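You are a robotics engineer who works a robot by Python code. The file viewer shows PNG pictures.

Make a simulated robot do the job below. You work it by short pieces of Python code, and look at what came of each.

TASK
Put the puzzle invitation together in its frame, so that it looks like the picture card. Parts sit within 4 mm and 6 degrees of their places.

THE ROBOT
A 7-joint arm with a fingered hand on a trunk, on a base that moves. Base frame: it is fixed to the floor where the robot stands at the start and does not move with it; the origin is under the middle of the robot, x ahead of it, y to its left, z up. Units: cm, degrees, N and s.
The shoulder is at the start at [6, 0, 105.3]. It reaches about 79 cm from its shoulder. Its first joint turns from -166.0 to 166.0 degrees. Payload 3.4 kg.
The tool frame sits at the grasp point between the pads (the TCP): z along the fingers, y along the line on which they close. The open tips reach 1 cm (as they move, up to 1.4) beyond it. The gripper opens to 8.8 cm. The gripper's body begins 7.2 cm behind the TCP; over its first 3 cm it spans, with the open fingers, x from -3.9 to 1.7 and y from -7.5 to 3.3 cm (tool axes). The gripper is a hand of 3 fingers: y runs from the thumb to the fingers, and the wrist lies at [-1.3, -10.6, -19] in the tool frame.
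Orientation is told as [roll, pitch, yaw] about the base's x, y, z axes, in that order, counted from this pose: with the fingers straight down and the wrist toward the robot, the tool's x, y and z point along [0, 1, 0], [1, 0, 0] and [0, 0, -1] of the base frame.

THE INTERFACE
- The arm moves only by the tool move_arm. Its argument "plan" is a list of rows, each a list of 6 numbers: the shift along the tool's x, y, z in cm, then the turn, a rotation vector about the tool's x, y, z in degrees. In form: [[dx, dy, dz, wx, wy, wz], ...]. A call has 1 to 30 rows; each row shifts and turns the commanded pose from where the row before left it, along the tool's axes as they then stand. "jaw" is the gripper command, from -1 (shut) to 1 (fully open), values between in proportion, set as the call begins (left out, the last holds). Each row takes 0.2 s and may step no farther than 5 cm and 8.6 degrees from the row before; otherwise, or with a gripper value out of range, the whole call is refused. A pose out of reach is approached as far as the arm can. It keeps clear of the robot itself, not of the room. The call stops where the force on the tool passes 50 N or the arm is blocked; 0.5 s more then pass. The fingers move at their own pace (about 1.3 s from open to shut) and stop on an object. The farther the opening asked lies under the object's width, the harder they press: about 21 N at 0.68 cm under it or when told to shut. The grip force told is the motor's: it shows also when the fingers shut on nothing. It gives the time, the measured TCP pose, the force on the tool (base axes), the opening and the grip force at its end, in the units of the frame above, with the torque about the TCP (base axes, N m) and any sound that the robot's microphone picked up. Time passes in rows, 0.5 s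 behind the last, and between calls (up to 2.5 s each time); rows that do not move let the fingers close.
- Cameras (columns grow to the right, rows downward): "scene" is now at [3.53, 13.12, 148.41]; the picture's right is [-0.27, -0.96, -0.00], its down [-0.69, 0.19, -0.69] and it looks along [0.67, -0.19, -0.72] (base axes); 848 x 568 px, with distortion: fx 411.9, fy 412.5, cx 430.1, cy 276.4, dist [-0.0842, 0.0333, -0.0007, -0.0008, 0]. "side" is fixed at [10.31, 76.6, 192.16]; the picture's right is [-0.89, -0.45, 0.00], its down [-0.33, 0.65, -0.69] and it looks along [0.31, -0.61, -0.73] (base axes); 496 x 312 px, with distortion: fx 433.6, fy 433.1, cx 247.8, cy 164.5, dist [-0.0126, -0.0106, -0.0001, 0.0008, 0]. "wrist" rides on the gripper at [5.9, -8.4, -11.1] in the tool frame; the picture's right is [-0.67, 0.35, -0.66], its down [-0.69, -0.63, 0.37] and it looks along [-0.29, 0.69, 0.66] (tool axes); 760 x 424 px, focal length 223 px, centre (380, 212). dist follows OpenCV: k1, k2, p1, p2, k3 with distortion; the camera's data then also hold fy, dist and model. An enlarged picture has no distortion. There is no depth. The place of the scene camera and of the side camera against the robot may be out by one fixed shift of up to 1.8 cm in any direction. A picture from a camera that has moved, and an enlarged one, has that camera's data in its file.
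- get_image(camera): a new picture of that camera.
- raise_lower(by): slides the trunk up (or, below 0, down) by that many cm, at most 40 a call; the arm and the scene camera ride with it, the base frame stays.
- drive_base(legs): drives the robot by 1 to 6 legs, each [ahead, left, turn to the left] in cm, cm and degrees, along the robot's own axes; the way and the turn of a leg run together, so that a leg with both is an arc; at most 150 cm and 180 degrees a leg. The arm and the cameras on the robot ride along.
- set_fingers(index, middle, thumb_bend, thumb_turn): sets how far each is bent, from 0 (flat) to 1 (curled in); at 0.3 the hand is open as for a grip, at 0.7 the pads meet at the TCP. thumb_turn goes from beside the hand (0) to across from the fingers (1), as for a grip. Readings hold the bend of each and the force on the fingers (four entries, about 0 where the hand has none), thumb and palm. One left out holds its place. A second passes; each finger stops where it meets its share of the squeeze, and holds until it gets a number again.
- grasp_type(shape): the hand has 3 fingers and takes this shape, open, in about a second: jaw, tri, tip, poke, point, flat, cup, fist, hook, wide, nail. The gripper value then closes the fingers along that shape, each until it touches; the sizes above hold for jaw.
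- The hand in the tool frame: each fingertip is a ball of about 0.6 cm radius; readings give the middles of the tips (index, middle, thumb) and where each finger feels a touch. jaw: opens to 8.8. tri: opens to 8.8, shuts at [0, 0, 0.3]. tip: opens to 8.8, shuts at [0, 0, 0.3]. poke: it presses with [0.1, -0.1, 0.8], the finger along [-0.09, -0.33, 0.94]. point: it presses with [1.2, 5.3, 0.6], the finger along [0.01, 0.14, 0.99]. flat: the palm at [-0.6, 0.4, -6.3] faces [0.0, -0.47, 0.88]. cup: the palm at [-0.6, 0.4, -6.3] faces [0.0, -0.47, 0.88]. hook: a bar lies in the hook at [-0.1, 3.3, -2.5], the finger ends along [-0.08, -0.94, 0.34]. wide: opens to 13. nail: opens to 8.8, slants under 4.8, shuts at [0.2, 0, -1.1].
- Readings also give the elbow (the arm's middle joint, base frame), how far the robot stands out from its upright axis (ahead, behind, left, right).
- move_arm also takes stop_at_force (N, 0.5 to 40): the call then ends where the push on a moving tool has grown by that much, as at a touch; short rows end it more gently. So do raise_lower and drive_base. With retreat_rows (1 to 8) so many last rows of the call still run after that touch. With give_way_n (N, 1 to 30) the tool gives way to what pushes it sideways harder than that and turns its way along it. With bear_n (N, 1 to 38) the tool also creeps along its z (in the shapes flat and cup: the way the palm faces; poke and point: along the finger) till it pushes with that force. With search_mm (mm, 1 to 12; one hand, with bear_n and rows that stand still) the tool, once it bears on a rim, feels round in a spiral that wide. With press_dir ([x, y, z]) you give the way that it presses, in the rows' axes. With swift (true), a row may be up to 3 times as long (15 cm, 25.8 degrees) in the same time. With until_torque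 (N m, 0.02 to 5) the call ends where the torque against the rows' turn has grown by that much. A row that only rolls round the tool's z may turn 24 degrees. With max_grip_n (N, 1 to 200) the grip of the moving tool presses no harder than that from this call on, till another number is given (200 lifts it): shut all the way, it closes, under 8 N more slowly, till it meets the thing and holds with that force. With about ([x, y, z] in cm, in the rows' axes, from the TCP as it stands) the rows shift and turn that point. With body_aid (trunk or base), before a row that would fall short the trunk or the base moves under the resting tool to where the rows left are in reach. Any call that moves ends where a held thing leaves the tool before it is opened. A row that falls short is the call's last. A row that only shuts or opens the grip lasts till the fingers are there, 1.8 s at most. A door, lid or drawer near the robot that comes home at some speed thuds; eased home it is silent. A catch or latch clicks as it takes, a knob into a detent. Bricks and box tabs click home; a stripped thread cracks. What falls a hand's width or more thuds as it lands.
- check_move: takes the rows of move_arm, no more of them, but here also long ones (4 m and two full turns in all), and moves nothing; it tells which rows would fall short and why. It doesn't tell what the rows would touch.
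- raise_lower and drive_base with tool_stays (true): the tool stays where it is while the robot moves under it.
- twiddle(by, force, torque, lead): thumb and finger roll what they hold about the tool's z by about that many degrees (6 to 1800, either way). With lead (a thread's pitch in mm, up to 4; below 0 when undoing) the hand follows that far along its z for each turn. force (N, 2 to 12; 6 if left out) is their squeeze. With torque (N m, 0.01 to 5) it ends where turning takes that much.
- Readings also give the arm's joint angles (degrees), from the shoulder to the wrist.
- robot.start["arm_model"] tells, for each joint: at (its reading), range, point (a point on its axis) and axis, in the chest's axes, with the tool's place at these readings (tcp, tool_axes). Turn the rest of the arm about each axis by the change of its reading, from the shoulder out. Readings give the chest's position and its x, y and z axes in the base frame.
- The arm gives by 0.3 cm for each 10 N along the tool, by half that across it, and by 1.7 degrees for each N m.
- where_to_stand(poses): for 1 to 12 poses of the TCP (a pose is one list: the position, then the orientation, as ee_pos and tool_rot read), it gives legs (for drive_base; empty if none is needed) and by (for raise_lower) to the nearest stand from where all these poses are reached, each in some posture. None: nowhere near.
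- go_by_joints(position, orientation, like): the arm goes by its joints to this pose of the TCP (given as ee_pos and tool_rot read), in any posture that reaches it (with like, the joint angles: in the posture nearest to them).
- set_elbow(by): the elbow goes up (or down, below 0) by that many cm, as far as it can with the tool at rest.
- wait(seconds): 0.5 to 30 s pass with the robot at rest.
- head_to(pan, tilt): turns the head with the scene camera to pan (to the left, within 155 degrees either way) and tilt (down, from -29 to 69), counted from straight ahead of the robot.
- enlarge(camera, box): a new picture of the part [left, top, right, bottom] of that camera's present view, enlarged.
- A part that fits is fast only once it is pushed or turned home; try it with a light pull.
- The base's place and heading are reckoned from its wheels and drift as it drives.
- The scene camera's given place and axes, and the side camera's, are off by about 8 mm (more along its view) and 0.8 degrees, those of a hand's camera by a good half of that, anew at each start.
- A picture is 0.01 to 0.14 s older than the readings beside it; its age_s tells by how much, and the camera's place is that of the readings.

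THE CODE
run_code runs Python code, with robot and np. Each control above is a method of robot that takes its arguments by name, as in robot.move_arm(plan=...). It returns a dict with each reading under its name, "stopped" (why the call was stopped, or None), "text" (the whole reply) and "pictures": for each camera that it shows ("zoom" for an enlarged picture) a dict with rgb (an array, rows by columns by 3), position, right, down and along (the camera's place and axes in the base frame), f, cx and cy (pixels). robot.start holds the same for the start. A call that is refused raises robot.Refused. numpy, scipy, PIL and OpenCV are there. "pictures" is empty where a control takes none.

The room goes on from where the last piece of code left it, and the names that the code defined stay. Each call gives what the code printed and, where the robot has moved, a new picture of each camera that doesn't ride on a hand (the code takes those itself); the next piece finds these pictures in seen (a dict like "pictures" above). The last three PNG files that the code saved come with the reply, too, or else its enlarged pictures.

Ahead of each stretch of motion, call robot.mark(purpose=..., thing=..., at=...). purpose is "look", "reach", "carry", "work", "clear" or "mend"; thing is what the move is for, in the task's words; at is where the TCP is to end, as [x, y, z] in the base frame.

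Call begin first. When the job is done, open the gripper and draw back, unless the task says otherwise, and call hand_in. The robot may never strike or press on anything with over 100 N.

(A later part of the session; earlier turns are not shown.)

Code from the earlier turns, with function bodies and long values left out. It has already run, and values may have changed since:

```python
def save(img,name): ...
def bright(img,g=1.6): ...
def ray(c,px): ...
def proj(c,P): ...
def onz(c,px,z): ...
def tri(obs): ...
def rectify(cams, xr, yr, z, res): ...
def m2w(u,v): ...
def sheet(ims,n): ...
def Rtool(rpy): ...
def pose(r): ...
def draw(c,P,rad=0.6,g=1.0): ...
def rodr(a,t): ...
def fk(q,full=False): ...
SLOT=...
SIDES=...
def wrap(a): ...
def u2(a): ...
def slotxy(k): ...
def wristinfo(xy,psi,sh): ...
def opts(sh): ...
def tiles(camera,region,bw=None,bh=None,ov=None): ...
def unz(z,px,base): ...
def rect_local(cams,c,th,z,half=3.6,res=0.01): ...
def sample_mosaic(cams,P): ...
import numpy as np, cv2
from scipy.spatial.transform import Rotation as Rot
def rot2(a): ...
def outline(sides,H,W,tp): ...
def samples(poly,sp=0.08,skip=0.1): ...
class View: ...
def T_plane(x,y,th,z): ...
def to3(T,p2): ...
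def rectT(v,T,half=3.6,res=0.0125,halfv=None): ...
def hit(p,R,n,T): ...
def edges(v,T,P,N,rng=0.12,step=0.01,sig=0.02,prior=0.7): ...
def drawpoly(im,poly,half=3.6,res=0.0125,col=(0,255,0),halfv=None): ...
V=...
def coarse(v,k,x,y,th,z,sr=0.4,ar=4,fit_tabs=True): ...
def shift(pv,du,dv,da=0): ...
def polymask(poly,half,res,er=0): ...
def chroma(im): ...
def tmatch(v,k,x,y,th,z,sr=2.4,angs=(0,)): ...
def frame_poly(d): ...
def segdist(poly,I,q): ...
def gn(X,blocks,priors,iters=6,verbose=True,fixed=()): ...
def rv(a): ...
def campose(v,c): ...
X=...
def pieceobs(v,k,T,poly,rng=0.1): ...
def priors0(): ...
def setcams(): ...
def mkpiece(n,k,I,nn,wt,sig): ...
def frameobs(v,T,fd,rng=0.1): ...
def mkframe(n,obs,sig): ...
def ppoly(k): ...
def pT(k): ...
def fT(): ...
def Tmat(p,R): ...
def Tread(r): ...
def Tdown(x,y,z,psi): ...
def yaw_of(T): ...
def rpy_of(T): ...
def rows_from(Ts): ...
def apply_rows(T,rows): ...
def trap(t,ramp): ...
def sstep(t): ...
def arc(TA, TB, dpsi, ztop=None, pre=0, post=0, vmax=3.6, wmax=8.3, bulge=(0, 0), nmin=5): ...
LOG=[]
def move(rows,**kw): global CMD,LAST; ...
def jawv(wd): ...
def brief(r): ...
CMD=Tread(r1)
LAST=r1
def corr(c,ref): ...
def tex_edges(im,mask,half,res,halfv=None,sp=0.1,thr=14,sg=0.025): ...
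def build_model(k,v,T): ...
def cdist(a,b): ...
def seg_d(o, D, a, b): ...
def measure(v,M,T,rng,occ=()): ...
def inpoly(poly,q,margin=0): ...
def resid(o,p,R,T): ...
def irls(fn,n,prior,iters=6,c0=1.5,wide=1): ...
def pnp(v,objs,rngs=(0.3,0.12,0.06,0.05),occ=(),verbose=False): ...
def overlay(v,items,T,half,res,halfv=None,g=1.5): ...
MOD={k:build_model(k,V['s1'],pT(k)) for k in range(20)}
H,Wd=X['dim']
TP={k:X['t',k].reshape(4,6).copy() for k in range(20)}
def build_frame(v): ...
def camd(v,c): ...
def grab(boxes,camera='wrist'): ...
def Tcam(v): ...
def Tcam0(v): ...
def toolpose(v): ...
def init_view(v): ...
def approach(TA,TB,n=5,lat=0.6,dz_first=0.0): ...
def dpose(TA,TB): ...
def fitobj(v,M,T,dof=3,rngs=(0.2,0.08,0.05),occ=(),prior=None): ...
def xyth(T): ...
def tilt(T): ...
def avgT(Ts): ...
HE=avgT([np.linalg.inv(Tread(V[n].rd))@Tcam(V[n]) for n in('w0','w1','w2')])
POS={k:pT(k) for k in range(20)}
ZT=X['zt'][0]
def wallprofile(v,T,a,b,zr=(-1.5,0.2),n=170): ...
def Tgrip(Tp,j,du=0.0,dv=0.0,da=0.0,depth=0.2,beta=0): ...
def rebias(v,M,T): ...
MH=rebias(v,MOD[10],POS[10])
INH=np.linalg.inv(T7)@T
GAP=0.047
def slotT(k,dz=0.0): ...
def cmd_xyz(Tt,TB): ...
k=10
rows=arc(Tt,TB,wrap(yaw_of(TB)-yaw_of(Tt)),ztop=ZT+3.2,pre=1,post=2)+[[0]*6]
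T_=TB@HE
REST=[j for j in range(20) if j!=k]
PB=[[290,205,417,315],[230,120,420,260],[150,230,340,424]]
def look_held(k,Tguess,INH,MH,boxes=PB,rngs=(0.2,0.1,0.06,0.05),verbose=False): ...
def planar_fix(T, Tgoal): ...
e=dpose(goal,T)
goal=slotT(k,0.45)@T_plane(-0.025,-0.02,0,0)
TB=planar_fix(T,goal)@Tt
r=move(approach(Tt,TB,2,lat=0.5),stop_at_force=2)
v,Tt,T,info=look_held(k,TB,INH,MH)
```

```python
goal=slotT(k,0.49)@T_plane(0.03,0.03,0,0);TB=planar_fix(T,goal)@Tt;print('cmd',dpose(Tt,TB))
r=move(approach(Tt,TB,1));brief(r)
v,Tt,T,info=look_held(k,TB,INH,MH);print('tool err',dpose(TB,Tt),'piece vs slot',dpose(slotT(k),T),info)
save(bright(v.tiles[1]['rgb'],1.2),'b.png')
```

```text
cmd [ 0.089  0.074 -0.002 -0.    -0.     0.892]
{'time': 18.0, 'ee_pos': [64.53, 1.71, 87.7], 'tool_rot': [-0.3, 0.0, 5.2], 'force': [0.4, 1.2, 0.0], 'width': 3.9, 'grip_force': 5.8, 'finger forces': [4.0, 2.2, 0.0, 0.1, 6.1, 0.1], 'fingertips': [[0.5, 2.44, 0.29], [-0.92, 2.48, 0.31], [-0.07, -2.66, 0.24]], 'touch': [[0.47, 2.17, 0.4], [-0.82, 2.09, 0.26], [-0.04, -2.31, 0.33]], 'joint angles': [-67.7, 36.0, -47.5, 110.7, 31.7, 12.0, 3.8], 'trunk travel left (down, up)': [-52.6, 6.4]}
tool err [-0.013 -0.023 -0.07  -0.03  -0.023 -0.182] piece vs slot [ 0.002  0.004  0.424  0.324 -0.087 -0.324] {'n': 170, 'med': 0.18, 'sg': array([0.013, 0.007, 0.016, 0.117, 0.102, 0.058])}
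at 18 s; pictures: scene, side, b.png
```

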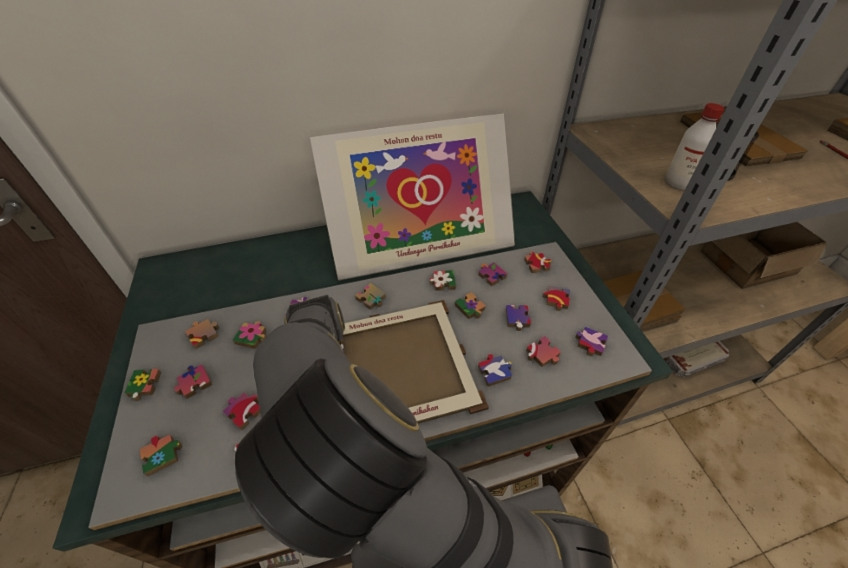

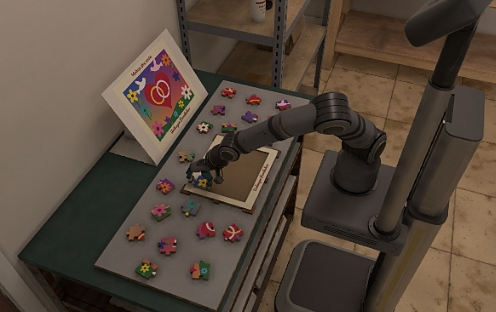

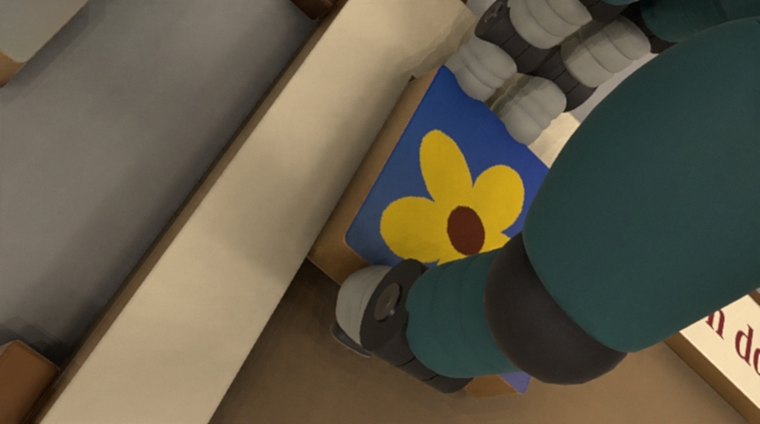

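```python
robot.mark(purpose='clear',thing='puzzle piece with the yellow flower (top left corner)',at=[float(x) for x in CMD[:3,3]])
r=move([[0]*6],jaw=jawv(5.2));brief(r)
v=grab(PB);T_=Tt@HE;v.p=T_[:3,3].copy();v.R=T_[:3,:3].copy()
pnp(v,[(j,MOD[j],POS[j]) for j in POS if j!=k],(0.2,0.1,0.06,0.05),occ=[(slotT(k),MOD[k]['poly'])]);print('tool moved',dpose(Tt,toolpose(v)))
for M in (MH,MOD[k]):
  for dof in (3,6):
    T,info=fitobj(v,M,slotT(k),dof,(0.3,0.15,0.08,0.05));print(dpose(slotT(k),T),info)
save(bright(v.tiles[1]['rgb'],1.2),'b.png')
```

```text
{'time': 19.2, 'ee_pos': [64.52, 1.72, 87.72], 'tool_rot': [-0.3, 0.0, 5.3], 'force': [0.9, -0.2, -0.4], 'width': 5.27, 'grip_force': 0.0, 'finger forces': [0.1, 0.1, 0.0, 0.1, 0.0, 0.0], 'fingertips': [[0.5, 3.13, 0.35], [-1.01, 3.16, 0.33], [0.05, -3.33, 0.33]], 'joint angles': [-67.7, 35.9, -47.4, 110.7, 31.7, 11.9, 3.7], 'trunk travel left (down, up)': [-52.6, 6.4]}
tool moved [-0.021  0.033  0.011 -0.004 -0.008  0.274]
[-0.022  0.038  0.     0.     0.    -0.045] {'n': 226, 'med': 0.21, 'sg': array([0.001, 0.001, 0.047])}
[-0.025  0.04   0.004 -0.016  0.172 -0.043] {'n': 226, 'med': 0.24, 'sg': array([0.01 , 0.006, 0.013, 0.101, 0.091, 0.053])}
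[-0.023  0.039  0.     0.     0.    -0.038] {'n': 256, 'med': 0.48, 'sg': array([0.001, 0.001, 0.043])}
[ 0.001  0.025 -0.032 -0.041 -0.157 -0.016] {'n': 254, 'med': 0.4, 'sg': array([0.01 , 0.006, 0.012, 0.093, 0.087, 0.048])}
at 19 s; pictures: scene, side, b.png
```

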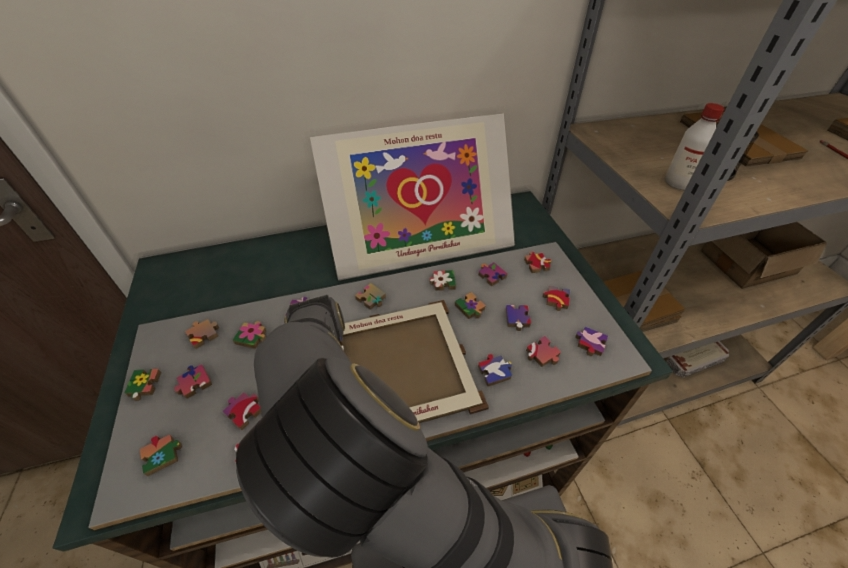

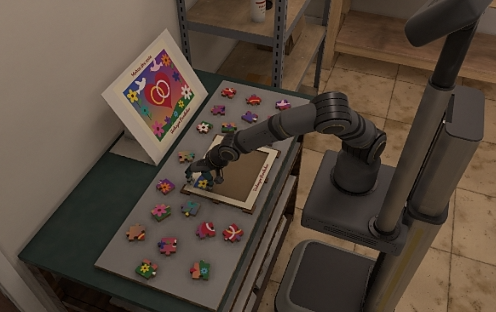

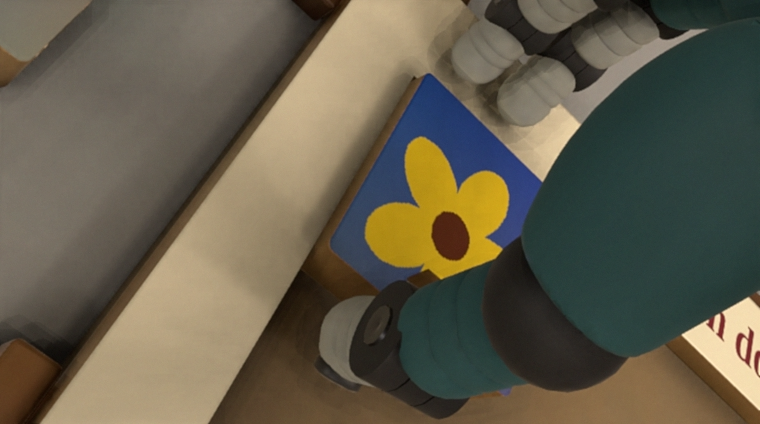

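```python
POS[10],_=fitobj(v,MH,slotT(10),3,(0.2,0.08,0.05));PLACED=[10];V['w12']=v;CUR=v
lib6=r'''
def gripspec(k,j):
    f,t=SIDES[k][j],SIDES[k][(j+2)%4];tp=TP[k];half=(H if j%2==0 else Wd)/2
    sF=tp[j][0];sT=-tp[(j+2)%4][0]
    yF=half+0.45+{'F':0,'S':0,'T':0.95-0.2}[f];yT=-(half+0.45+(0.95 if t=='T' else 0));Ls=yF-yT
    aT=tp[(j+2)%4][1]+0.5
    if f=='F':
        xT={'T':sT,'F':0.2,'S':sT+aT if sT<0.3 else sT-aT}[t];xF=xT-0.17
    else:
        xF=sF
        if t=='F': xT=xF+0.17
        elif t=='T':
            xT=sT;e=xT-xF-0.17;c=np.clip(e,-0.16,0.16);xT-=c/2;xF+=c/2
        else: xT=min((sT+aT-0.08,sT-aT+0.08),key=lambda x:abs(x-xF-0.17))
    da=np.degrees(np.arctan2(xF+0.17-xT,Ls))
    return dict(j=j,du=(yF+yT)/2+0.1,dv=(xF+0.17+xT)/2+0.02,da=da,wd=Ls-0.9,typ=f+t)
def TgripK(k,g,depth=0.2): return Tgrip(POS[k],g['j'],g['du'],g['dv'],g['da'],depth)
CAL=[]
def addcal(v): CAL.append((v.cmd.copy(),Tcam(v),np.array(v.rd['joint angles'])))
def fitM(cal=None,verbose=False):
    cal=cal or CAL;M0=cal[-1][1]@np.linalg.inv(HE)@np.linalg.inv(cal[-1][0]);c0=np.array([60,-9,86.])
    def mk(x): return Tmat(c0+x[:3]-rv(x[3:6])@c0,rv(x[3:6]))@M0,Tmat(x[6:9],rv(x[9:12])),1+x[12]/100
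    def pred(x,C):
        M,D,s=mk(x);T=M@C@D;T[:3,3]=c0+(T[:3,3]-c0)*s;return T
    def fn(x): return np.concatenate([dpose(pred(x,C),Tc@np.linalg.inv(HE))/[.05,.05,.05,.12,.12,.12] for C,Tc,q in cal])
    x,r,sg=irls(fn,13,[2,2,2,2,2,2,.12,.12,.01,.15,.15,.01,.4],iters=4,c0=4,wide=4)
    if verbose: print('fitM',x);print((r.reshape(-1,6)*[.05,.05,.05,.12,.12,.12]))
    M,D,s=mk(x)
    def tocmd(T):
        T=T.copy();T[:3,3]=c0+(T[:3,3]-c0)/s;return np.linalg.inv(M)@T@np.linalg.inv(D)
    return (lambda C:pred(x,C)),tocmd
def box_for(v,P3,minw=127,pad=6):
    c=v.tiles[0];n=v.norm(P3);u=n[:,0]*c['f']+c['cx'];w_=n[:,1]*c['f']+c['cy']
    l,r_,t,b=u.min()-pad,u.max()+pad,w_.min()-pad,w_.max()+pad
    l,t,r_,b=max(l,0),max(t,0),min(r_,760),min(b,424)
    if r_-l<20 or b-t<20: return None
    return [l,t,r_,b]
STILL=[[0]*6]*2
'''
open('lib6.py','w').write(lib6);exec(lib6)
V['w2'].cmd=LOG[0][3]
for n in('w2','w3','w6','w7','w8','w12'): addcal(V[n])
tomap,tocmd=fitM(verbose=True)
GRIP={17:0,15:0,19:0,3:1,5:3,16:1,8:3,6:0,12:3,13:1,18:0}
for k_,j in GRIP.items(): print(k_,{a:(round(float(b),2) if a!='typ' else b) for a,b in gripspec(k_,j).items()})
k=17;G=gripspec(k,GRIP[k]);TG=TgripK(k,G);TC=tocmd(TG)
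rows=arc(CMD,TC,-(yaw_of(CMD)-yaw_of(TC))%360-360,ztop=CMD[2,3]+2.6,pre=1,post=2)+STILL
print(len(rows),yaw_of(TC),robot.check_move(plan=rows[:30])['text'])
```

```text
fitM [ 0.102  0.041  0.008  0.108  0.128 -0.046 -0.025 -0.051  0.    -0.073 -0.044  0.     0.067]
[[ 0.125 -0.005 -0.228  0.103  0.039  0.003]
 [ 0.011  0.022  0.011 -0.047 -0.067 -0.004]
 [-0.047 -0.014  0.02  -0.016  0.023 -0.007]
 [-0.038 -0.007  0.022 -0.025  0.007 -0.017]
 [ 0.053  0.019  0.035  0.037  0.007 -0.028]
 [-0.068 -0.013 -0.019 -0.071 -0.051  0.045]]
17 {'j': 0.0, 'du': -0.37, 'dv': 0.39, 'da': 0.0, 'wd': 5.3, 'typ': 'FT'}
15 {'j': 0.0, 'du': 0.1, 'dv': 0.84, 'da': 0.0, 'wd': 4.35, 'typ': 'FS'}
19 {'j': 0.0, 'du': -0.37, 'dv': -0.22, 'da': 0.0, 'wd': 5.3, 'typ': 'FT'}
3 {'j': 1.0, 'du': 0.47, 'dv': -0.09, 'da': 0.0, 'wd': 5.3, 'typ': 'TF'}
5 {'j': 3.0, 'du': 0.47, 'dv': 0.39, 'da': 0.0, 'wd': 5.3, 'typ': 'TF'}
16 {'j': 1.0, 'du': -0.38, 'dv': -0.15, 'da': 1.09, 'wd': 5.5, 'typ': 'ST'}
8 {'j': 3.0, 'du': 0.47, 'dv': -0.15, 'da': 6.81, 'wd': 5.3, 'typ': 'TS'}
6 {'j': 0.0, 'du': -0.37, 'dv': -0.13, 'da': -0.0, 'wd': 5.3, 'typ': 'ST'}
12 {'j': 3.0, 'du': 0.1, 'dv': 1.01, 'da': 0.0, 'wd': 4.55, 'typ': 'FS'}
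13 {'j': 1.0, 'du': 0.47, 'dv': 0.43, 'da': -0.9, 'wd': 5.3, 'typ': 'TS'}
18 {'j': 0.0, 'du': -0.37, 'dv': -0.21, 'da': 1.66, 'wd': 5.3, 'typ': 'ST'}
30 -171.01192609920776 every row is in reach
fingertips at the last pose, as now bent (base frame): [[52.1, -29.2, 86.5], [51.8, -27.8, 86.4], [58.4, -27.7, 86.5]]
at 19 s; pictures: scene, side
```

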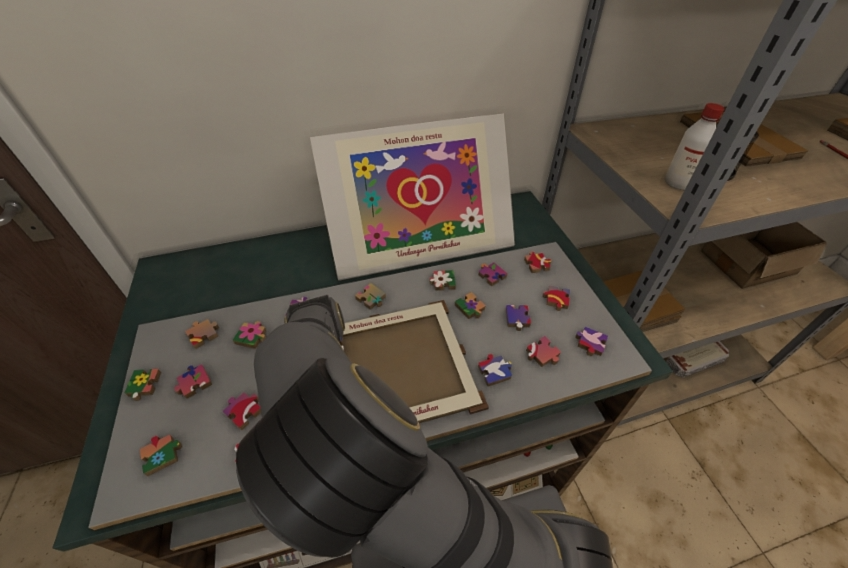

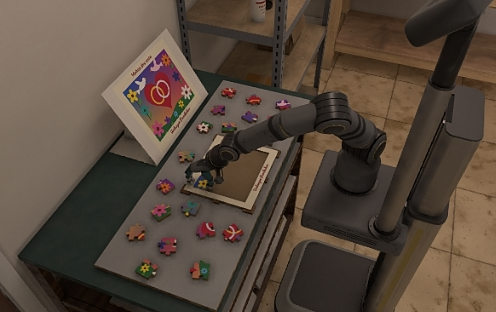

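```python
lib7=r'''
NAME={10:'yellow flower',17:'white dove',15:'two beaks',19:'pink dove',3:'orange flower',5:'teal flower top',16:'heart upper left',8:'rings top',6:'heart upper right',12:'blue flower top',9:'teal flower stem',1:'heart lower left',13:'rings bottom',18:'heart lower right',4:'blue flower stem',2:'pink flower',14:'purple flower',7:'light blue flower',0:'small yellow flower',11:'white flower'}
def thing(k): return 'puzzle piece (%s)'%NAME[k]
HB=[285,200,425,318]
def look(Tguess,skip=(),occ=(),extra=2,rngs=(0.3,0.12,0.06,0.05),verbose=False):
    T_=Tguess@HE
    boxes=[HB,[190,90,420,230],[150,225,420,424]][:1+extra]
    v=grab(boxes);v.p=T_[:3,3].copy();v.R=T_[:3,:3].copy()
    pnp(v,[(j,MOD[j],POS[j]) for j in POS if j not in skip],rngs,occ=occ,verbose=verbose)
    return v
def plan_reach(k,j,dpsi=None,lift=2.6,bulge=(0,0)):
    global tomap,tocmd
    tomap,tocmd=fitM();G=gripspec(k,j);TG=TgripK(k,G);TC=tocmd(TG)
    if dpsi is None: dpsi=wrap(yaw_of(TC)-yaw_of(CMD))
    else: dpsi=dpsi+wrap(yaw_of(TC)-yaw_of(CMD)-dpsi)
    rows=arc(CMD,TC,dpsi,ztop=max(CMD[2,3]+lift,TC[2,3]+3.2),pre=1,post=2,bulge=bulge)+STILL
    return G,TG,TC,rows,dpsi
def do_reach(k,G,TG,TC,rows):
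    global CUR
    robot.mark(purpose='reach',thing=thing(k),at=[float(x) for x in TC[:3,3]])
    r=move(rows,jaw=jawv(G['wd']+1.4));brief(r)
    if r['stopped']: return None
    v=look(TG,skip=(k,));addcal(v);CUR=v;Tt=toolpose(v)
    T,info=fitobj(v,MOD[k],POS[k],3);print('reach err',dpose(TG,Tt),'piece',dpose(POS[k],T)[[0,1,5]],info,v.info)
    return dpose(TG,Tt)
def do_grip(k,TG,force=6):
    global CUR,MH,INH
    Tt=toolpose(CUR);e=dpose(TG,Tt)
    if abs(e[2])>0.07 or np.abs(e[:2]).max()>0.2:
        TB=Tt.copy();TB[:3,3]=TG[:3,3];move(approach(Tt,TB,1)+STILL[:1]);CUR=look(TB,skip=(k,));print('trimmed, err',dpose(TG,toolpose(CUR)))
    T,info=fitobj(CUR,MOD[k],POS[k],3);POS[k]=T;MH=rebias(CUR,MOD[k],T);MHS[k]=MH
    r=move([[0]*6],jaw=-1,max_grip_n=force);brief(r);print('touch',r.get('touch'))
    v=look(toolpose(CUR),skip=(k,));CUR=v;Tt=toolpose(v)
    T,info=fitobj(v,MH,POS[k],6,(0.4,0.2,0.08,0.05),prior=[1,1,0.3,3,3,8]);print('grip moved piece',dpose(POS[k],T),info,'tcp over top',round(Tt[2,3]-T[2,3],3))
    INH=np.linalg.inv(Tt)@T
    return T
MHS={}
'''
open('lib7.py','w').write(lib7);exec(lib7);MHS[10]=MH
k=17;G,TG,TC,rows,dpsi=plan_reach(k,0,-176);print(len(rows),dpsi)
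e=do_reach(k,G,TG,TC,rows)
save(CUR.tiles[0]['rgb'],'a.png');save(bright(CUR.tiles[1]['rgb'],1.2),'b.png')
```

```text
30 -176.4654690345455
{'time': 25.7, 'ee_pos': [55.02, -28.28, 87.47], 'tool_rot': [0.5, 1.2, -171.4], 'force': [-2.4, 0.0, 13.4], 'width': 6.63, 'grip_force': 0.1, 'finger forces': [0.0, 0.0, 0.1, 0.0, 13.1, 0.0], 'fingertips': [[0.51, 3.94, 0.32], [-0.95, 3.92, 0.39], [-0.04, -4.14, 0.28]], 'touch': [None, None, [0.21, -4.54, 0.84]], 'joint angles': [-41.1, 75.1, -80.5, 95.4, 46.1, 99.9, 124.6], 'trunk travel left (down, up)': [-52.6, 6.4]}
Traceback (most recent call last):
  File "code35", line 42, in <module>
    e=do_reach(k,G,TG,TC,rows)
TypeError: 'NoneType' object is not subscriptable
at 26 s; pictures: scene, side, 182_zoom.png, 183_zoom.png, 184_zoom.png
```

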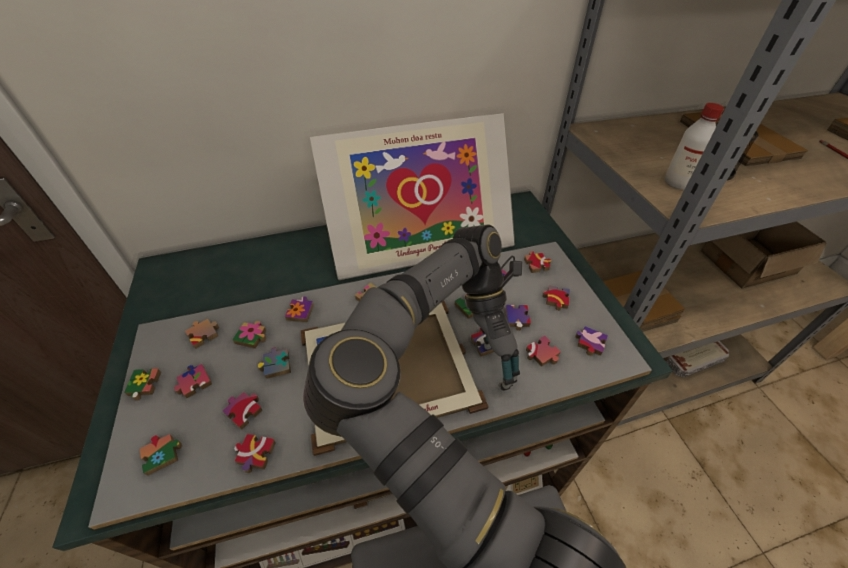

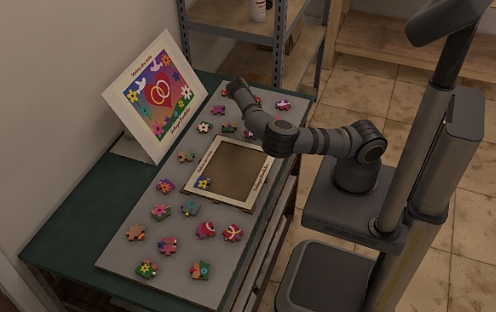

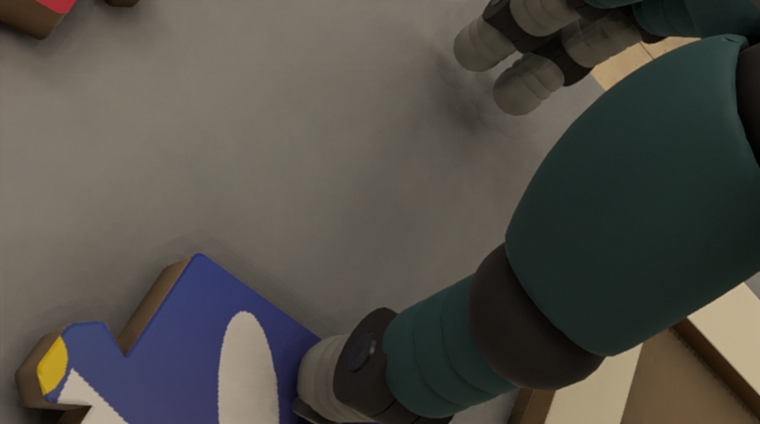

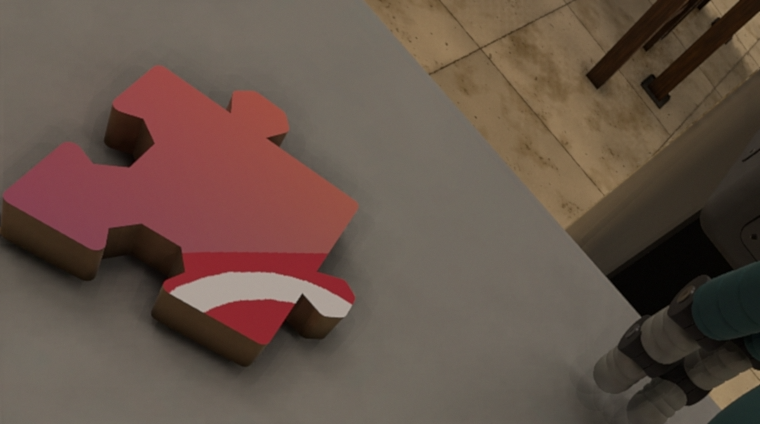

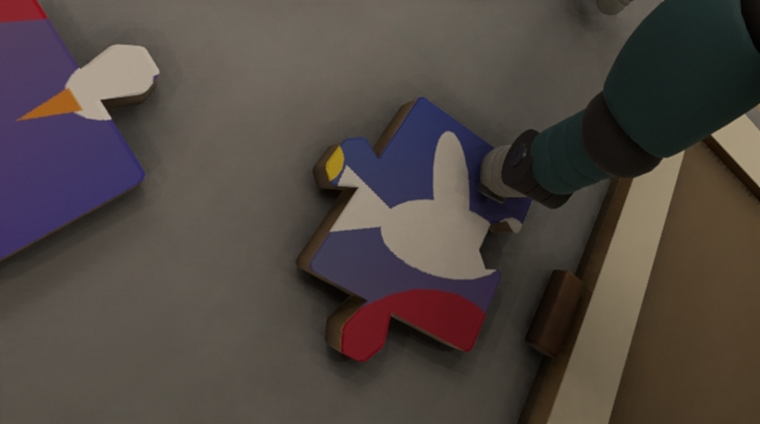

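```python
print(LAST['text'])
v=CUR;Tt=toolpose(v);print('tool err',dpose(TG,Tt),v.info)
print('old',xyth(POS[17]))
x0,y0,t0_=xyth(POS[17]);pm,s=tmatch(v,17,x0+6,y0,t0_,ZT,2.4,angs=np.arange(-20,21,4));print(pm,s)
T,info=fitobj(v,MOD[17],T_plane(*pm,ZT),3,(0.3,0.15,0.08,0.05));print(xyth(T),info)
NEW17=T
print('thumb in piece',(np.linalg.inv(T)@Tt@np.r_[LAST['touch'][2],1])[:3])
print(np.array(rows)[[0,1,2,3,10,22,23,24,25,26,27]])
CAL.pop()
save(overlay(v,[(MOD[17]['poly'],T,(0,255,0)),(MOD[17]['poly'],POS[17],(255,0,0))],T_plane(58,-29,0,ZT),9,0.025,10),'a.png')
```

```text
time: 25.7
ee_pos: [55.02, -28.28, 87.47]
tool_rot: [0.5, 1.2, -171.4]
force: [-2.4, 0.0, 13.4]
mean force: [-2.51, -0.48, 13.61]
ft_torque: [0.05, -0.58, 0.05]
width: 6.63
grip_force: 0.1
shape: jaw
bend: [0.4, 0.4, 0.4, 0.99]
finger forces: [0.0, 0.0, 0.1, 0.0, 13.1, 0.0]
fingertips: [[0.51, 3.94, 0.32], [-0.95, 3.92, 0.39], [-0.04, -4.14, 0.28]]
touch: [-, -, [0.21, -4.54, 0.84]]
joint angles: [-41.1, 75.1, -80.5, 95.4, 46.1, 99.9, 124.6]
elbow: [41.78, -4.96, 111.51]
joints allow a turn about the tool's z of: [60.0, -150.0]
trunk travel left (down, up): [-52.6, 6.4]
robot x, y, heading: [15.71, -21.1, 4.6]
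stands out: [54.9, 27.9, 27.2, 27.3]
chest position: [15.51, -21.35, 105.23]
chest axes: [[0.9967, 0.0811, 0.0011], [-0.0811, 0.9967, -0.0009], [-0.0012, 0.0008, 1.0]]
head pan, tilt: [-15.7, 46.1]
tool err [-0.087 -0.153  0.312  0.547 -0.131  0.754] {15: (21, 0.74), 19: (15, 0.69), 'f': (118, 0.19)}
old [  54.997  -27.535 -171.013]
[np.float64(61.167979163202396), np.float64(-27.741829179099145), np.float64(-167.01252221728853)] 0.0067059653145926336
[  61.168  -27.759 -167.245] {'n': 321, 'med': 1.24, 'sg': array([0.001, 0.002, 0.034])}
thumb in piece [ 1.213 -0.596 -0.362]
[[-0.002 -0.    -0.515 -0.    -0.     0.   ]
 [-0.221 -0.093 -1.06   0.004 -0.001  1.337]
 [-0.663 -0.263 -0.877  0.011 -0.003  4.011]
 [-1.13  -0.36  -0.14   0.017 -0.005  6.684]
 [-1.133  0.859  0.005  0.012  0.003  8.021]
 [ 0.977  1.033  0.259  0.023  0.019  8.021]
 [ 0.925  0.739  0.646  0.021  0.016  6.684]
 [ 0.602  0.377  0.839  0.013  0.01   4.011]
 [ 0.208  0.112  0.838  0.004  0.003  1.337]
 [-0.001  0.001  0.645  0.     0.     0.   ]
 [-0.     0.     0.258  0.     0.     0.   ]]
at 26 s; pictures: a.png
```

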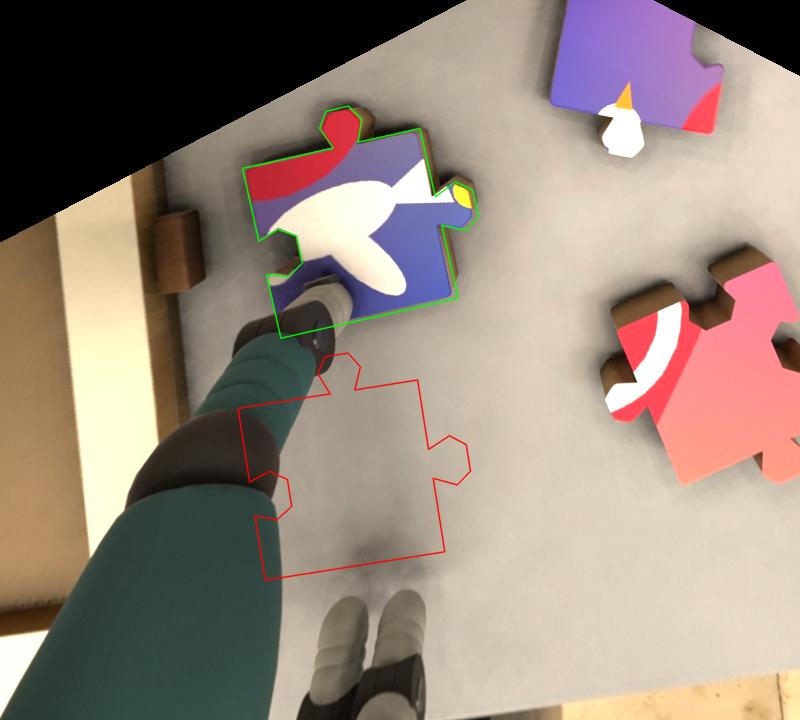

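```python
def guess_from_reading(r):
    return MAPR@Tread(r)
MAPR=avgT([toolpose(V[n])@np.linalg.inv(Tread(V[n].rd)) for n in('w3','w4','w5','w6','w7','w8','w12')])
v=CUR;T_=guess_from_reading(LAST)@HE;v.p=T_[:3,3].copy();v.R=T_[:3,:3].copy()
pnp(v,[(j,MOD[j],POS[j]) for j in POS if j!=17],(0.4,0.3,0.12,0.06,0.05),verbose=True);Tt=toolpose(v);print('tool err',dpose(TG,Tt))
pm,s=tmatch(v,17,*xyth(NEW17),ZT,1.2,angs=np.arange(-6,7,3));T,info=fitobj(v,MOD[17],T_plane(*pm,ZT),3,(0.3,0.15,0.08,0.05));print(xyth(T),info);POS[17]=T
print('thumb in piece',(np.linalg.inv(T)@Tt@np.r_[LAST['touch'][2],1])[:3])
G=gripspec(17,0);TG=TgripK(17,G);TH=TG.copy();TH[2,3]+=3.0;TC=tocmd(TH)
rows=arc(CMD,TC,wrap(yaw_of(TC)-yaw_of(CMD)),ztop=TC[2,3]+0.3,pre=2,post=0,nmin=6)+STILL[:1]
print(np.array(rows));print(robot.check_move(plan=rows+[[0,0,3,0,0,0]])['text'])
```

```text
pnp {15: (200, 0.58), 18: (363, 0.23), 19: (161, 0.36), 'f': (159, 0.27)} sg [0.005 0.002 0.003 0.007 0.021 0.007] last [-0. -0.  0.  0. -0.  0.]
tool err [-0.026 -0.292  0.581 -0.267 -1.344 -0.31 ]
[  61.145  -27.828 -168.633] {'n': 403, 'med': 0.29, 'sg': array([0.001, 0.001, 0.024])}
thumb in piece [ 1.152 -0.383 -0.005]
[[ 0.001 -0.001 -0.516 -0.    -0.    -0.   ]
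 [ 0.002 -0.002 -1.135 -0.    -0.    -0.   ]
 [ 0.071 -0.337 -1.134  0.    -0.    -0.132]
 [ 0.209 -1.007 -0.514  0.    -0.    -0.397]
 [ 0.358 -1.674  0.05   0.001 -0.001 -0.661]
 [ 0.377 -1.67   0.107  0.001 -0.001 -0.661]
 [ 0.238 -0.999  0.105  0.    -0.001 -0.397]
 [ 0.081 -0.332  0.048  0.    -0.    -0.132]
 [ 0.     0.     0.     0.     0.     0.   ]]
every row is in reach
fingertips at the last pose, as now bent (base frame): [[57.6, -29.8, 86.5], [57.3, -28.3, 86.4], [65.3, -27.7, 86.6]]
at 26 s; pictures: scene, side
```

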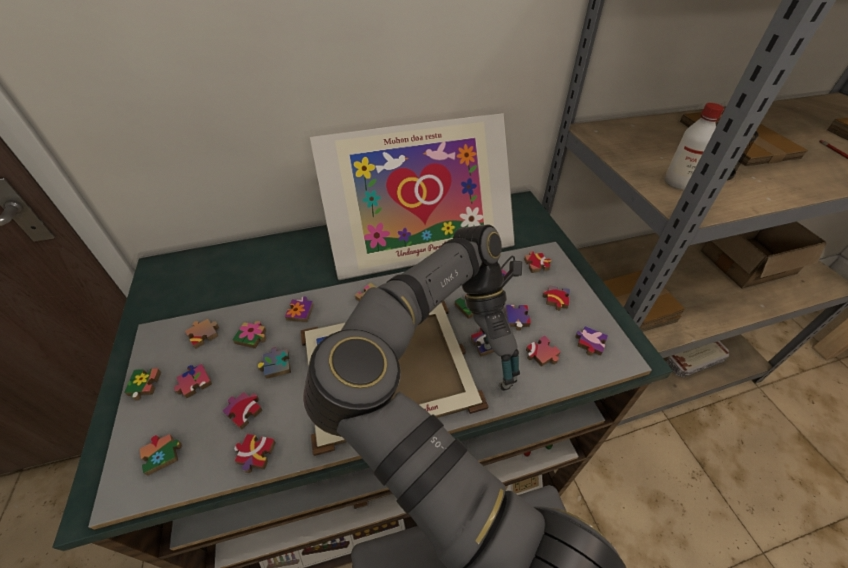

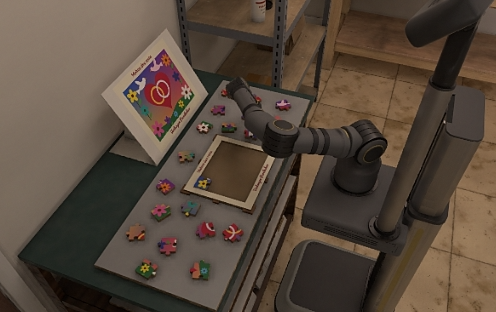

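```python
lib8=r'''
def tipclear(k,TG,wd):
    y=wd/2+0.68;out=[]
    for q in([0.52,y-0.1,0.3],[-0.92,y-0.1,0.3],[0,-y-0.1,0.3]):
        P=(TG@np.r_[q,1])[:3];best=(9,None)
        for j in POS:
            if j==k: continue
            pl=frame_poly(X['fd']+[0,0,1.5,1.5])[1] if j=='f' else MOD[j]['poly'];u=(np.linalg.inv(POS[j])@np.r_[P,1])[:2]
            d=-cv2.pointPolygonTest((pl*100).astype(np.float32),(float(u[0]*100),float(u[1]*100)),True)/100-0.7
            if d<best[0]: best=(round(d,2),j)
        out.append(best)
    return out
def look(Tguess=None,skip=(),occ=(),extra=2,rngs=(0.35,0.2,0.1,0.06,0.05),verbose=False):
    Tr=guess_from_reading(LAST)
    if Tguess is None or np.abs(dpose(Tguess,Tr)[:3]).max()>0.45: Tguess=Tr
    T_=Tguess@HE
    boxes=[HB,[190,90,420,230],[150,225,420,424]][:1+extra]
    v=grab(boxes);v.p=T_[:3,3].copy();v.R=T_[:3,:3].copy()
    pnp(v,[(j,MOD[j],POS[j]) for j in POS if j not in skip],rngs,occ=occ,verbose=verbose)
    d=dpose(Tr,toolpose(v))
    if np.abs(d[:3]).max()>0.4 or np.abs(d[3:]).max()>0.6 or v.sg[:3].max()>0.02: print('WARN pnp vs reading',d,v.sg,v.info)
    return v
def descend(k,TG,n=4):
    global CUR
    Tt=toolpose(CUR);TB=TG.copy();E=dpose(TG,Tt)
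    if np.abs(E[3:5]).max()<0.3: TB[:3,:3]=rv([0,0,-E[5]])@Tt[:3,:3]
    r=move(approach(Tt,TB,n,lat=0.6)+STILL[:1],stop_at_force=4);brief(r)
    v=look(TG,skip=(k,));CUR=v
    if not r['stopped']: addcal(v)
    e=dpose(TG,toolpose(v));print('grip pose err',e);return r
'''
open('lib8.py','w').write(lib8);exec(lib8)
print(tipclear(17,TG,6.7))
robot.mark(purpose='mend',thing=thing(17)+', dragged by the thumb',at=[float(x) for x in tocmd(TG)[:3,3]])
r=move(rows);brief(r);print(r['elbow'])
v=look(TH,skip=(17,),verbose=True);CUR=v;addcal(v);print('hover err',dpose(TH,toolpose(v)))
T,info=fitobj(v,MOD[17],POS[17],3);print(dpose(POS[17],T),info);POS[17]=T
save(v.tiles[0]['rgb'],'a.png')
```

```text
[(4.35, 18), (3.74, 'f'), (1.09, 14)]
{'time': 27.8, 'ee_pos': [61.35, -28.63, 89.74], 'tool_rot': [0.2, 0.5, -168.9], 'force': [-0.1, 0.1, 0.7], 'width': 6.48, 'grip_force': 0.1, 'finger forces': [0.0, 0.0, 0.1, 0.1, 0.0, 0.1], 'fingertips': [[0.51, 3.94, 0.32], [-0.95, 3.92, 0.39], [0.02, -4.07, 0.19]], 'joint angles': [-29.0, 72.9, -75.6, 73.3, 42.1, 106.5, 130.9], 'trunk travel left (down, up)': [-52.6, 6.4]}
[44.23, -9.92, 112.22]
pnp {14: (383, 0.24), 15: (323, 0.36), 16: (150, 0.46), 18: (363, 0.37), 19: (256, 0.66), 'f': (132, 0.37)} sg [0.003 0.003 0.002 0.008 0.01  0.004] last [ 0.  0. -0. -0.  0.  0.]
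hover err [ 0.055 -0.291 -0.028 -0.119 -0.491 -0.15 ]
[-0.009  0.006  0.     0.     0.    -0.01 ] {'n': 407, 'med': 0.26, 'sg': array([0.001, 0.001, 0.027])}
at 28 s; pictures: scene, side, a.png
```

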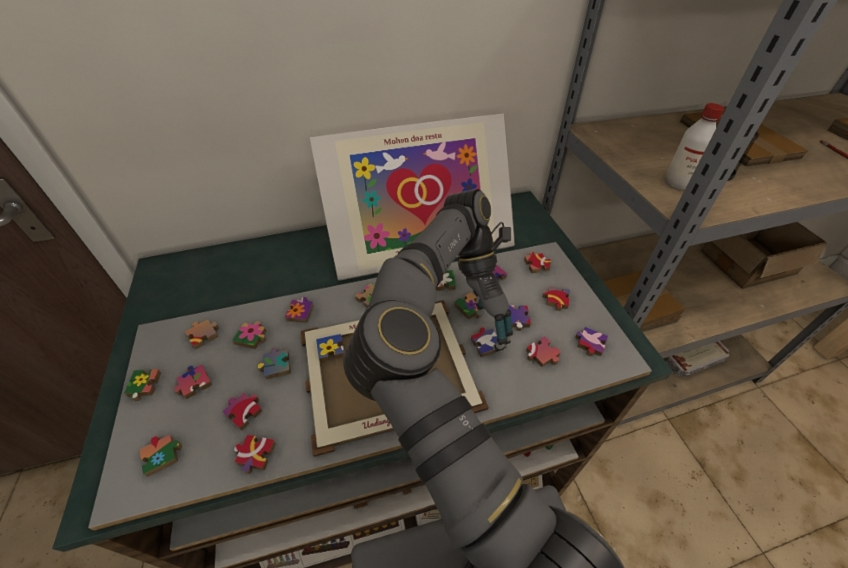

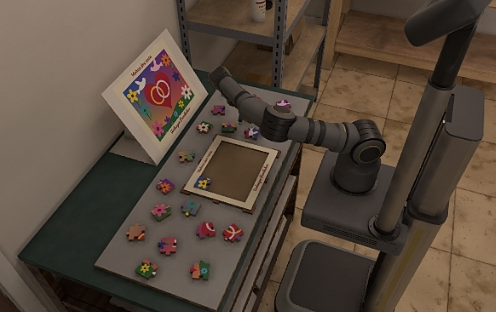

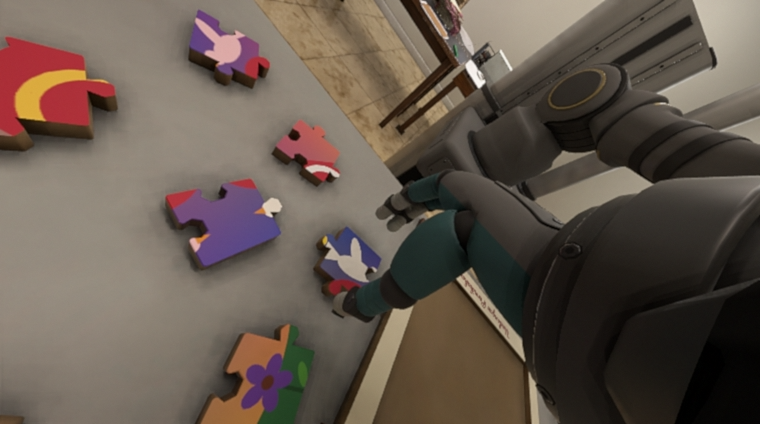

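```python
TG=TgripK(17,G)
r=descend(17,TG)
if not r['stopped']:
    T=do_grip(17,TG)
save(bright(CUR.tiles[1]['rgb'],1.2),'b.png')
```

```text
{'time': 29.5, 'ee_pos': [61.19, -28.29, 86.88], 'tool_rot': [0.1, -0.1, -169.0], 'force': [-0.7, 0.5, -0.2], 'width': 6.48, 'grip_force': 0.0, 'finger forces': [0.0, 0.0, 0.0, 0.1, 0.0, 0.1], 'fingertips': [[0.51, 3.94, 0.32], [-0.95, 3.92, 0.39], [0.02, -4.07, 0.19]], 'joint angles': [-28.8, 75.5, -73.0, 73.5, 43.8, 104.0, 132.3], 'trunk travel left (down, up)': [-52.6, 6.4]}
grip pose err [ 0.01   0.017 -0.037 -0.09  -0.001 -0.137]
{'time': 31.0, 'ee_pos': [61.18, -28.28, 86.9], 'tool_rot': [0.1, -0.1, -169.0], 'force': [0.2, 0.6, -0.3], 'width': 4.95, 'grip_force': 5.6, 'finger forces': [3.7, 1.8, 0.0, 0.0, 5.5, 0.1], 'fingertips': [[0.49, 3.16, 0.35], [-0.86, 3.07, 0.39], [0.02, -3.11, 0.32]], 'touch': [[0.42, 2.64, 0.3], [-0.9, 2.61, 0.23], [-0.01, -2.63, 0.3]], 'joint angles': [-28.8, 75.4, -73.0, 73.6, 43.8, 104.0, 132.3], 'trunk travel left (down, up)': [-52.6, 6.4]}
touch [[0.42, 2.64, 0.3], [-0.9, 2.61, 0.23], [-0.01, -2.63, 0.3]]
grip moved piece [-0.097 -0.014  0.017  0.2    0.3    0.047] {'n': 326, 'med': 0.07, 'sg': array([0.007, 0.003, 0.008, 0.068, 0.066, 0.044])} tcp over top 0.095
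at 31 s; pictures: scene, side, b.png
```

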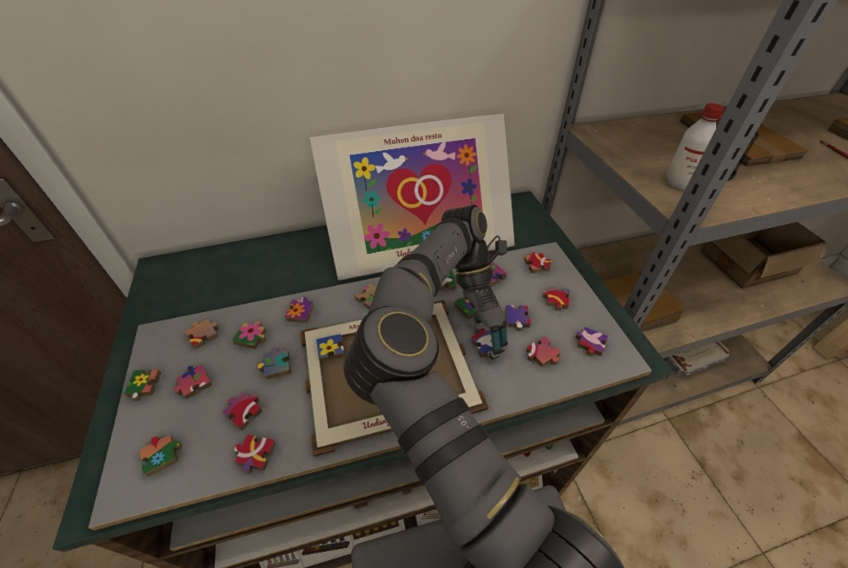

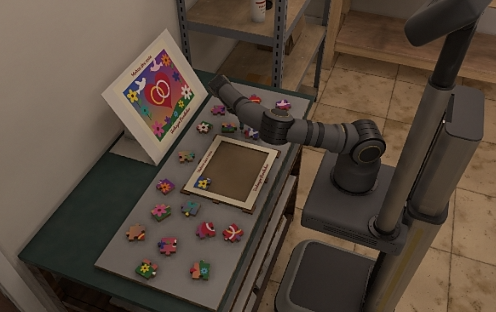

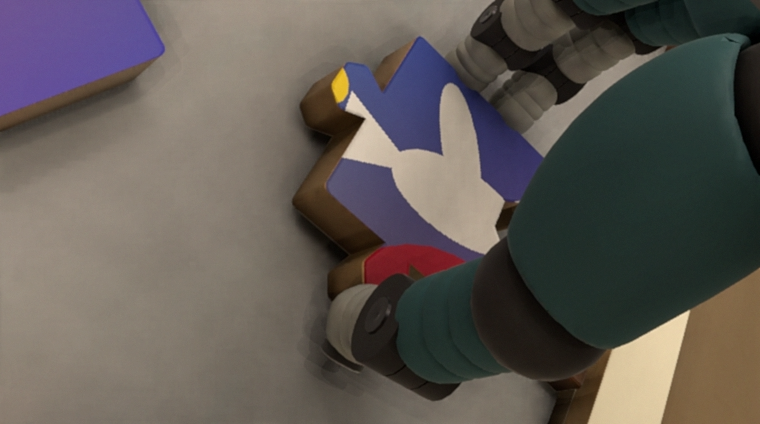

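```python
lib9=r'''
def arc2(TA,TB,dpsi,ztop,vmax=3.4,wmax=7.0,bulge=(0,0),nmin=5,up=5,down=6):
    pa,pb=TA[:3,3],TB[:3,3];dist=np.linalg.norm((pb-pa)[:2])+np.linalg.norm(bulge);pre=1
    n=max(nmin,int(np.ceil(max(dist/vmax,abs(dpsi)/wmax)+3)));N=n+pre
    Rz=lambda a:rv([0,0,a]);E=Rot.from_matrix(TB[:3,:3]@(Rz(dpsi)@TA[:3,:3]).T).as_rotvec();Ts=[]
    for i in range(N+1):
        s=float(trap((i-pre)/n,3/n));p=pa+(pb-pa)*s;p[:2]+=np.array(bulge)*4*s*(1-s)
        nu=min(up,N/2);nd=min(down,N/2)
        p[2]=pa[2]+(ztop-pa[2])*float(sstep(i/nu))+(pb[2]-ztop)*float(sstep((i-(N-nd))/nd))
        Ts.append(Tmat(p,Rot.from_rotvec(E*s).as_matrix()@Rz(dpsi*s)@TA[:3,:3]))
    return rows_from(Ts)
def turn_to(TC,hint=None):
    d=wrap(yaw_of(TC)-yaw_of(CMD))
    return d if hint is None else hint+wrap(d-hint)
def level(INH):
    # in-hand pose with the piece taken as level when the tool is upright
    return INH
def plan_carry(k,hint=None,hover=3.0,lift=6.0,**kw):
    global tomap,tocmd
    tomap,tocmd=fitM(CAL[-14:]);TB=slotT(k,hover)@np.linalg.inv(INH);TC=tocmd(TB);dpsi=turn_to(TC,hint)
    return TB,TC,arc2(CMD,TC,dpsi,max(CMD[2,3]+lift,TC[2,3]+0.5),**kw)+STILL[:1],dpsi
def check(rows):
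    if len(rows)>30:
        Ts=[CMD]
        for r_ in rows: Ts.append(apply_rows(Ts[-1],[r_]))
        rows=rows_from(Ts[::2]+([Ts[-1]] if len(Ts)%2==0 else []))
    t=robot.check_move(plan=rows)['text'];print(t.split('fingertips at')[0].strip());return t.startswith('every row')
def look_held(k,Tguess,verbose=False):
    global CUR
    v=look(Tguess,skip=(k,),occ=[(Tguess@INH,MOD[k]['poly'])],verbose=verbose);CUR=v;Tt=toolpose(v)
    T,info=fitobj(v,MH,Tt@INH,6,prior=[0.3,0.3,0.3,3,3,3])
    return v,Tt,T,info
'''
open('lib9.py','w').write(lib9);exec(lib9)
k=17;TB,TC,rows,dpsi=plan_carry(k,175,hover=3.5,lift=8,wmax=7.0);print(len(rows),dpsi)
if check(rows):
    robot.mark(purpose='carry',thing=thing(k),at=[float(x) for x in tocmd(slotT(k,0.45)@np.linalg.inv(INH))[:3,3]])
    r=move(rows);brief(r);print(r['elbow'])
    v,Tt,T,info=look_held(k,TB,True);addcal(v);print('hover err',dpose(TB,Tt),'slip',dpose(Tt@INH,T),info)
    save(v.tiles[0]['rgb'],'a.png')
```

```text
30 174.14875385451194
every row is in reach
{'time': 37.6, 'ee_pos': [64.47, -3.76, 90.9], 'tool_rot': [0.4, 0.2, 5.6], 'force': [1.0, -0.2, -0.1], 'width': 4.83, 'grip_force': 5.7, 'finger forces': [3.5, 1.8, 0.0, 0.0, 5.4, 0.0], 'fingertips': [[0.49, 3.16, 0.35], [-0.97, 3.06, 0.29], [-0.02, -3.09, 0.23]], 'touch': [[0.5, 2.68, 0.31], [-0.93, 2.63, 0.28], [0.02, -2.57, 0.24]], 'joint angles': [-54.0, 21.5, -38.3, 117.1, 6.5, 10.6, 15.0], 'trunk travel left (down, up)': [-52.6, 6.4]}
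[29.6, -11.6, 128.66]
pnp {2: (186, 0.59), 3: (492, 0.44), 5: (435, 0.41), 9: (45, 0.49), 10: (366, 0.39), 14: (52, 0.33), 'f': (414, 0.27)} sg [0.002 0.002 0.003 0.005 0.008 0.004] last [ 0. -0.  0.  0.  0.  0.]
hover err [-0.011 -0.066  0.059  0.115 -0.132  0.059] slip [-0.013  0.025  0.01  -1.802  0.459 -0.208] {'n': 326, 'med': 0.2, 'sg': array([0.007, 0.003, 0.009, 0.069, 0.072, 0.046])}
at 38 s; pictures: scene, side, a.png
```

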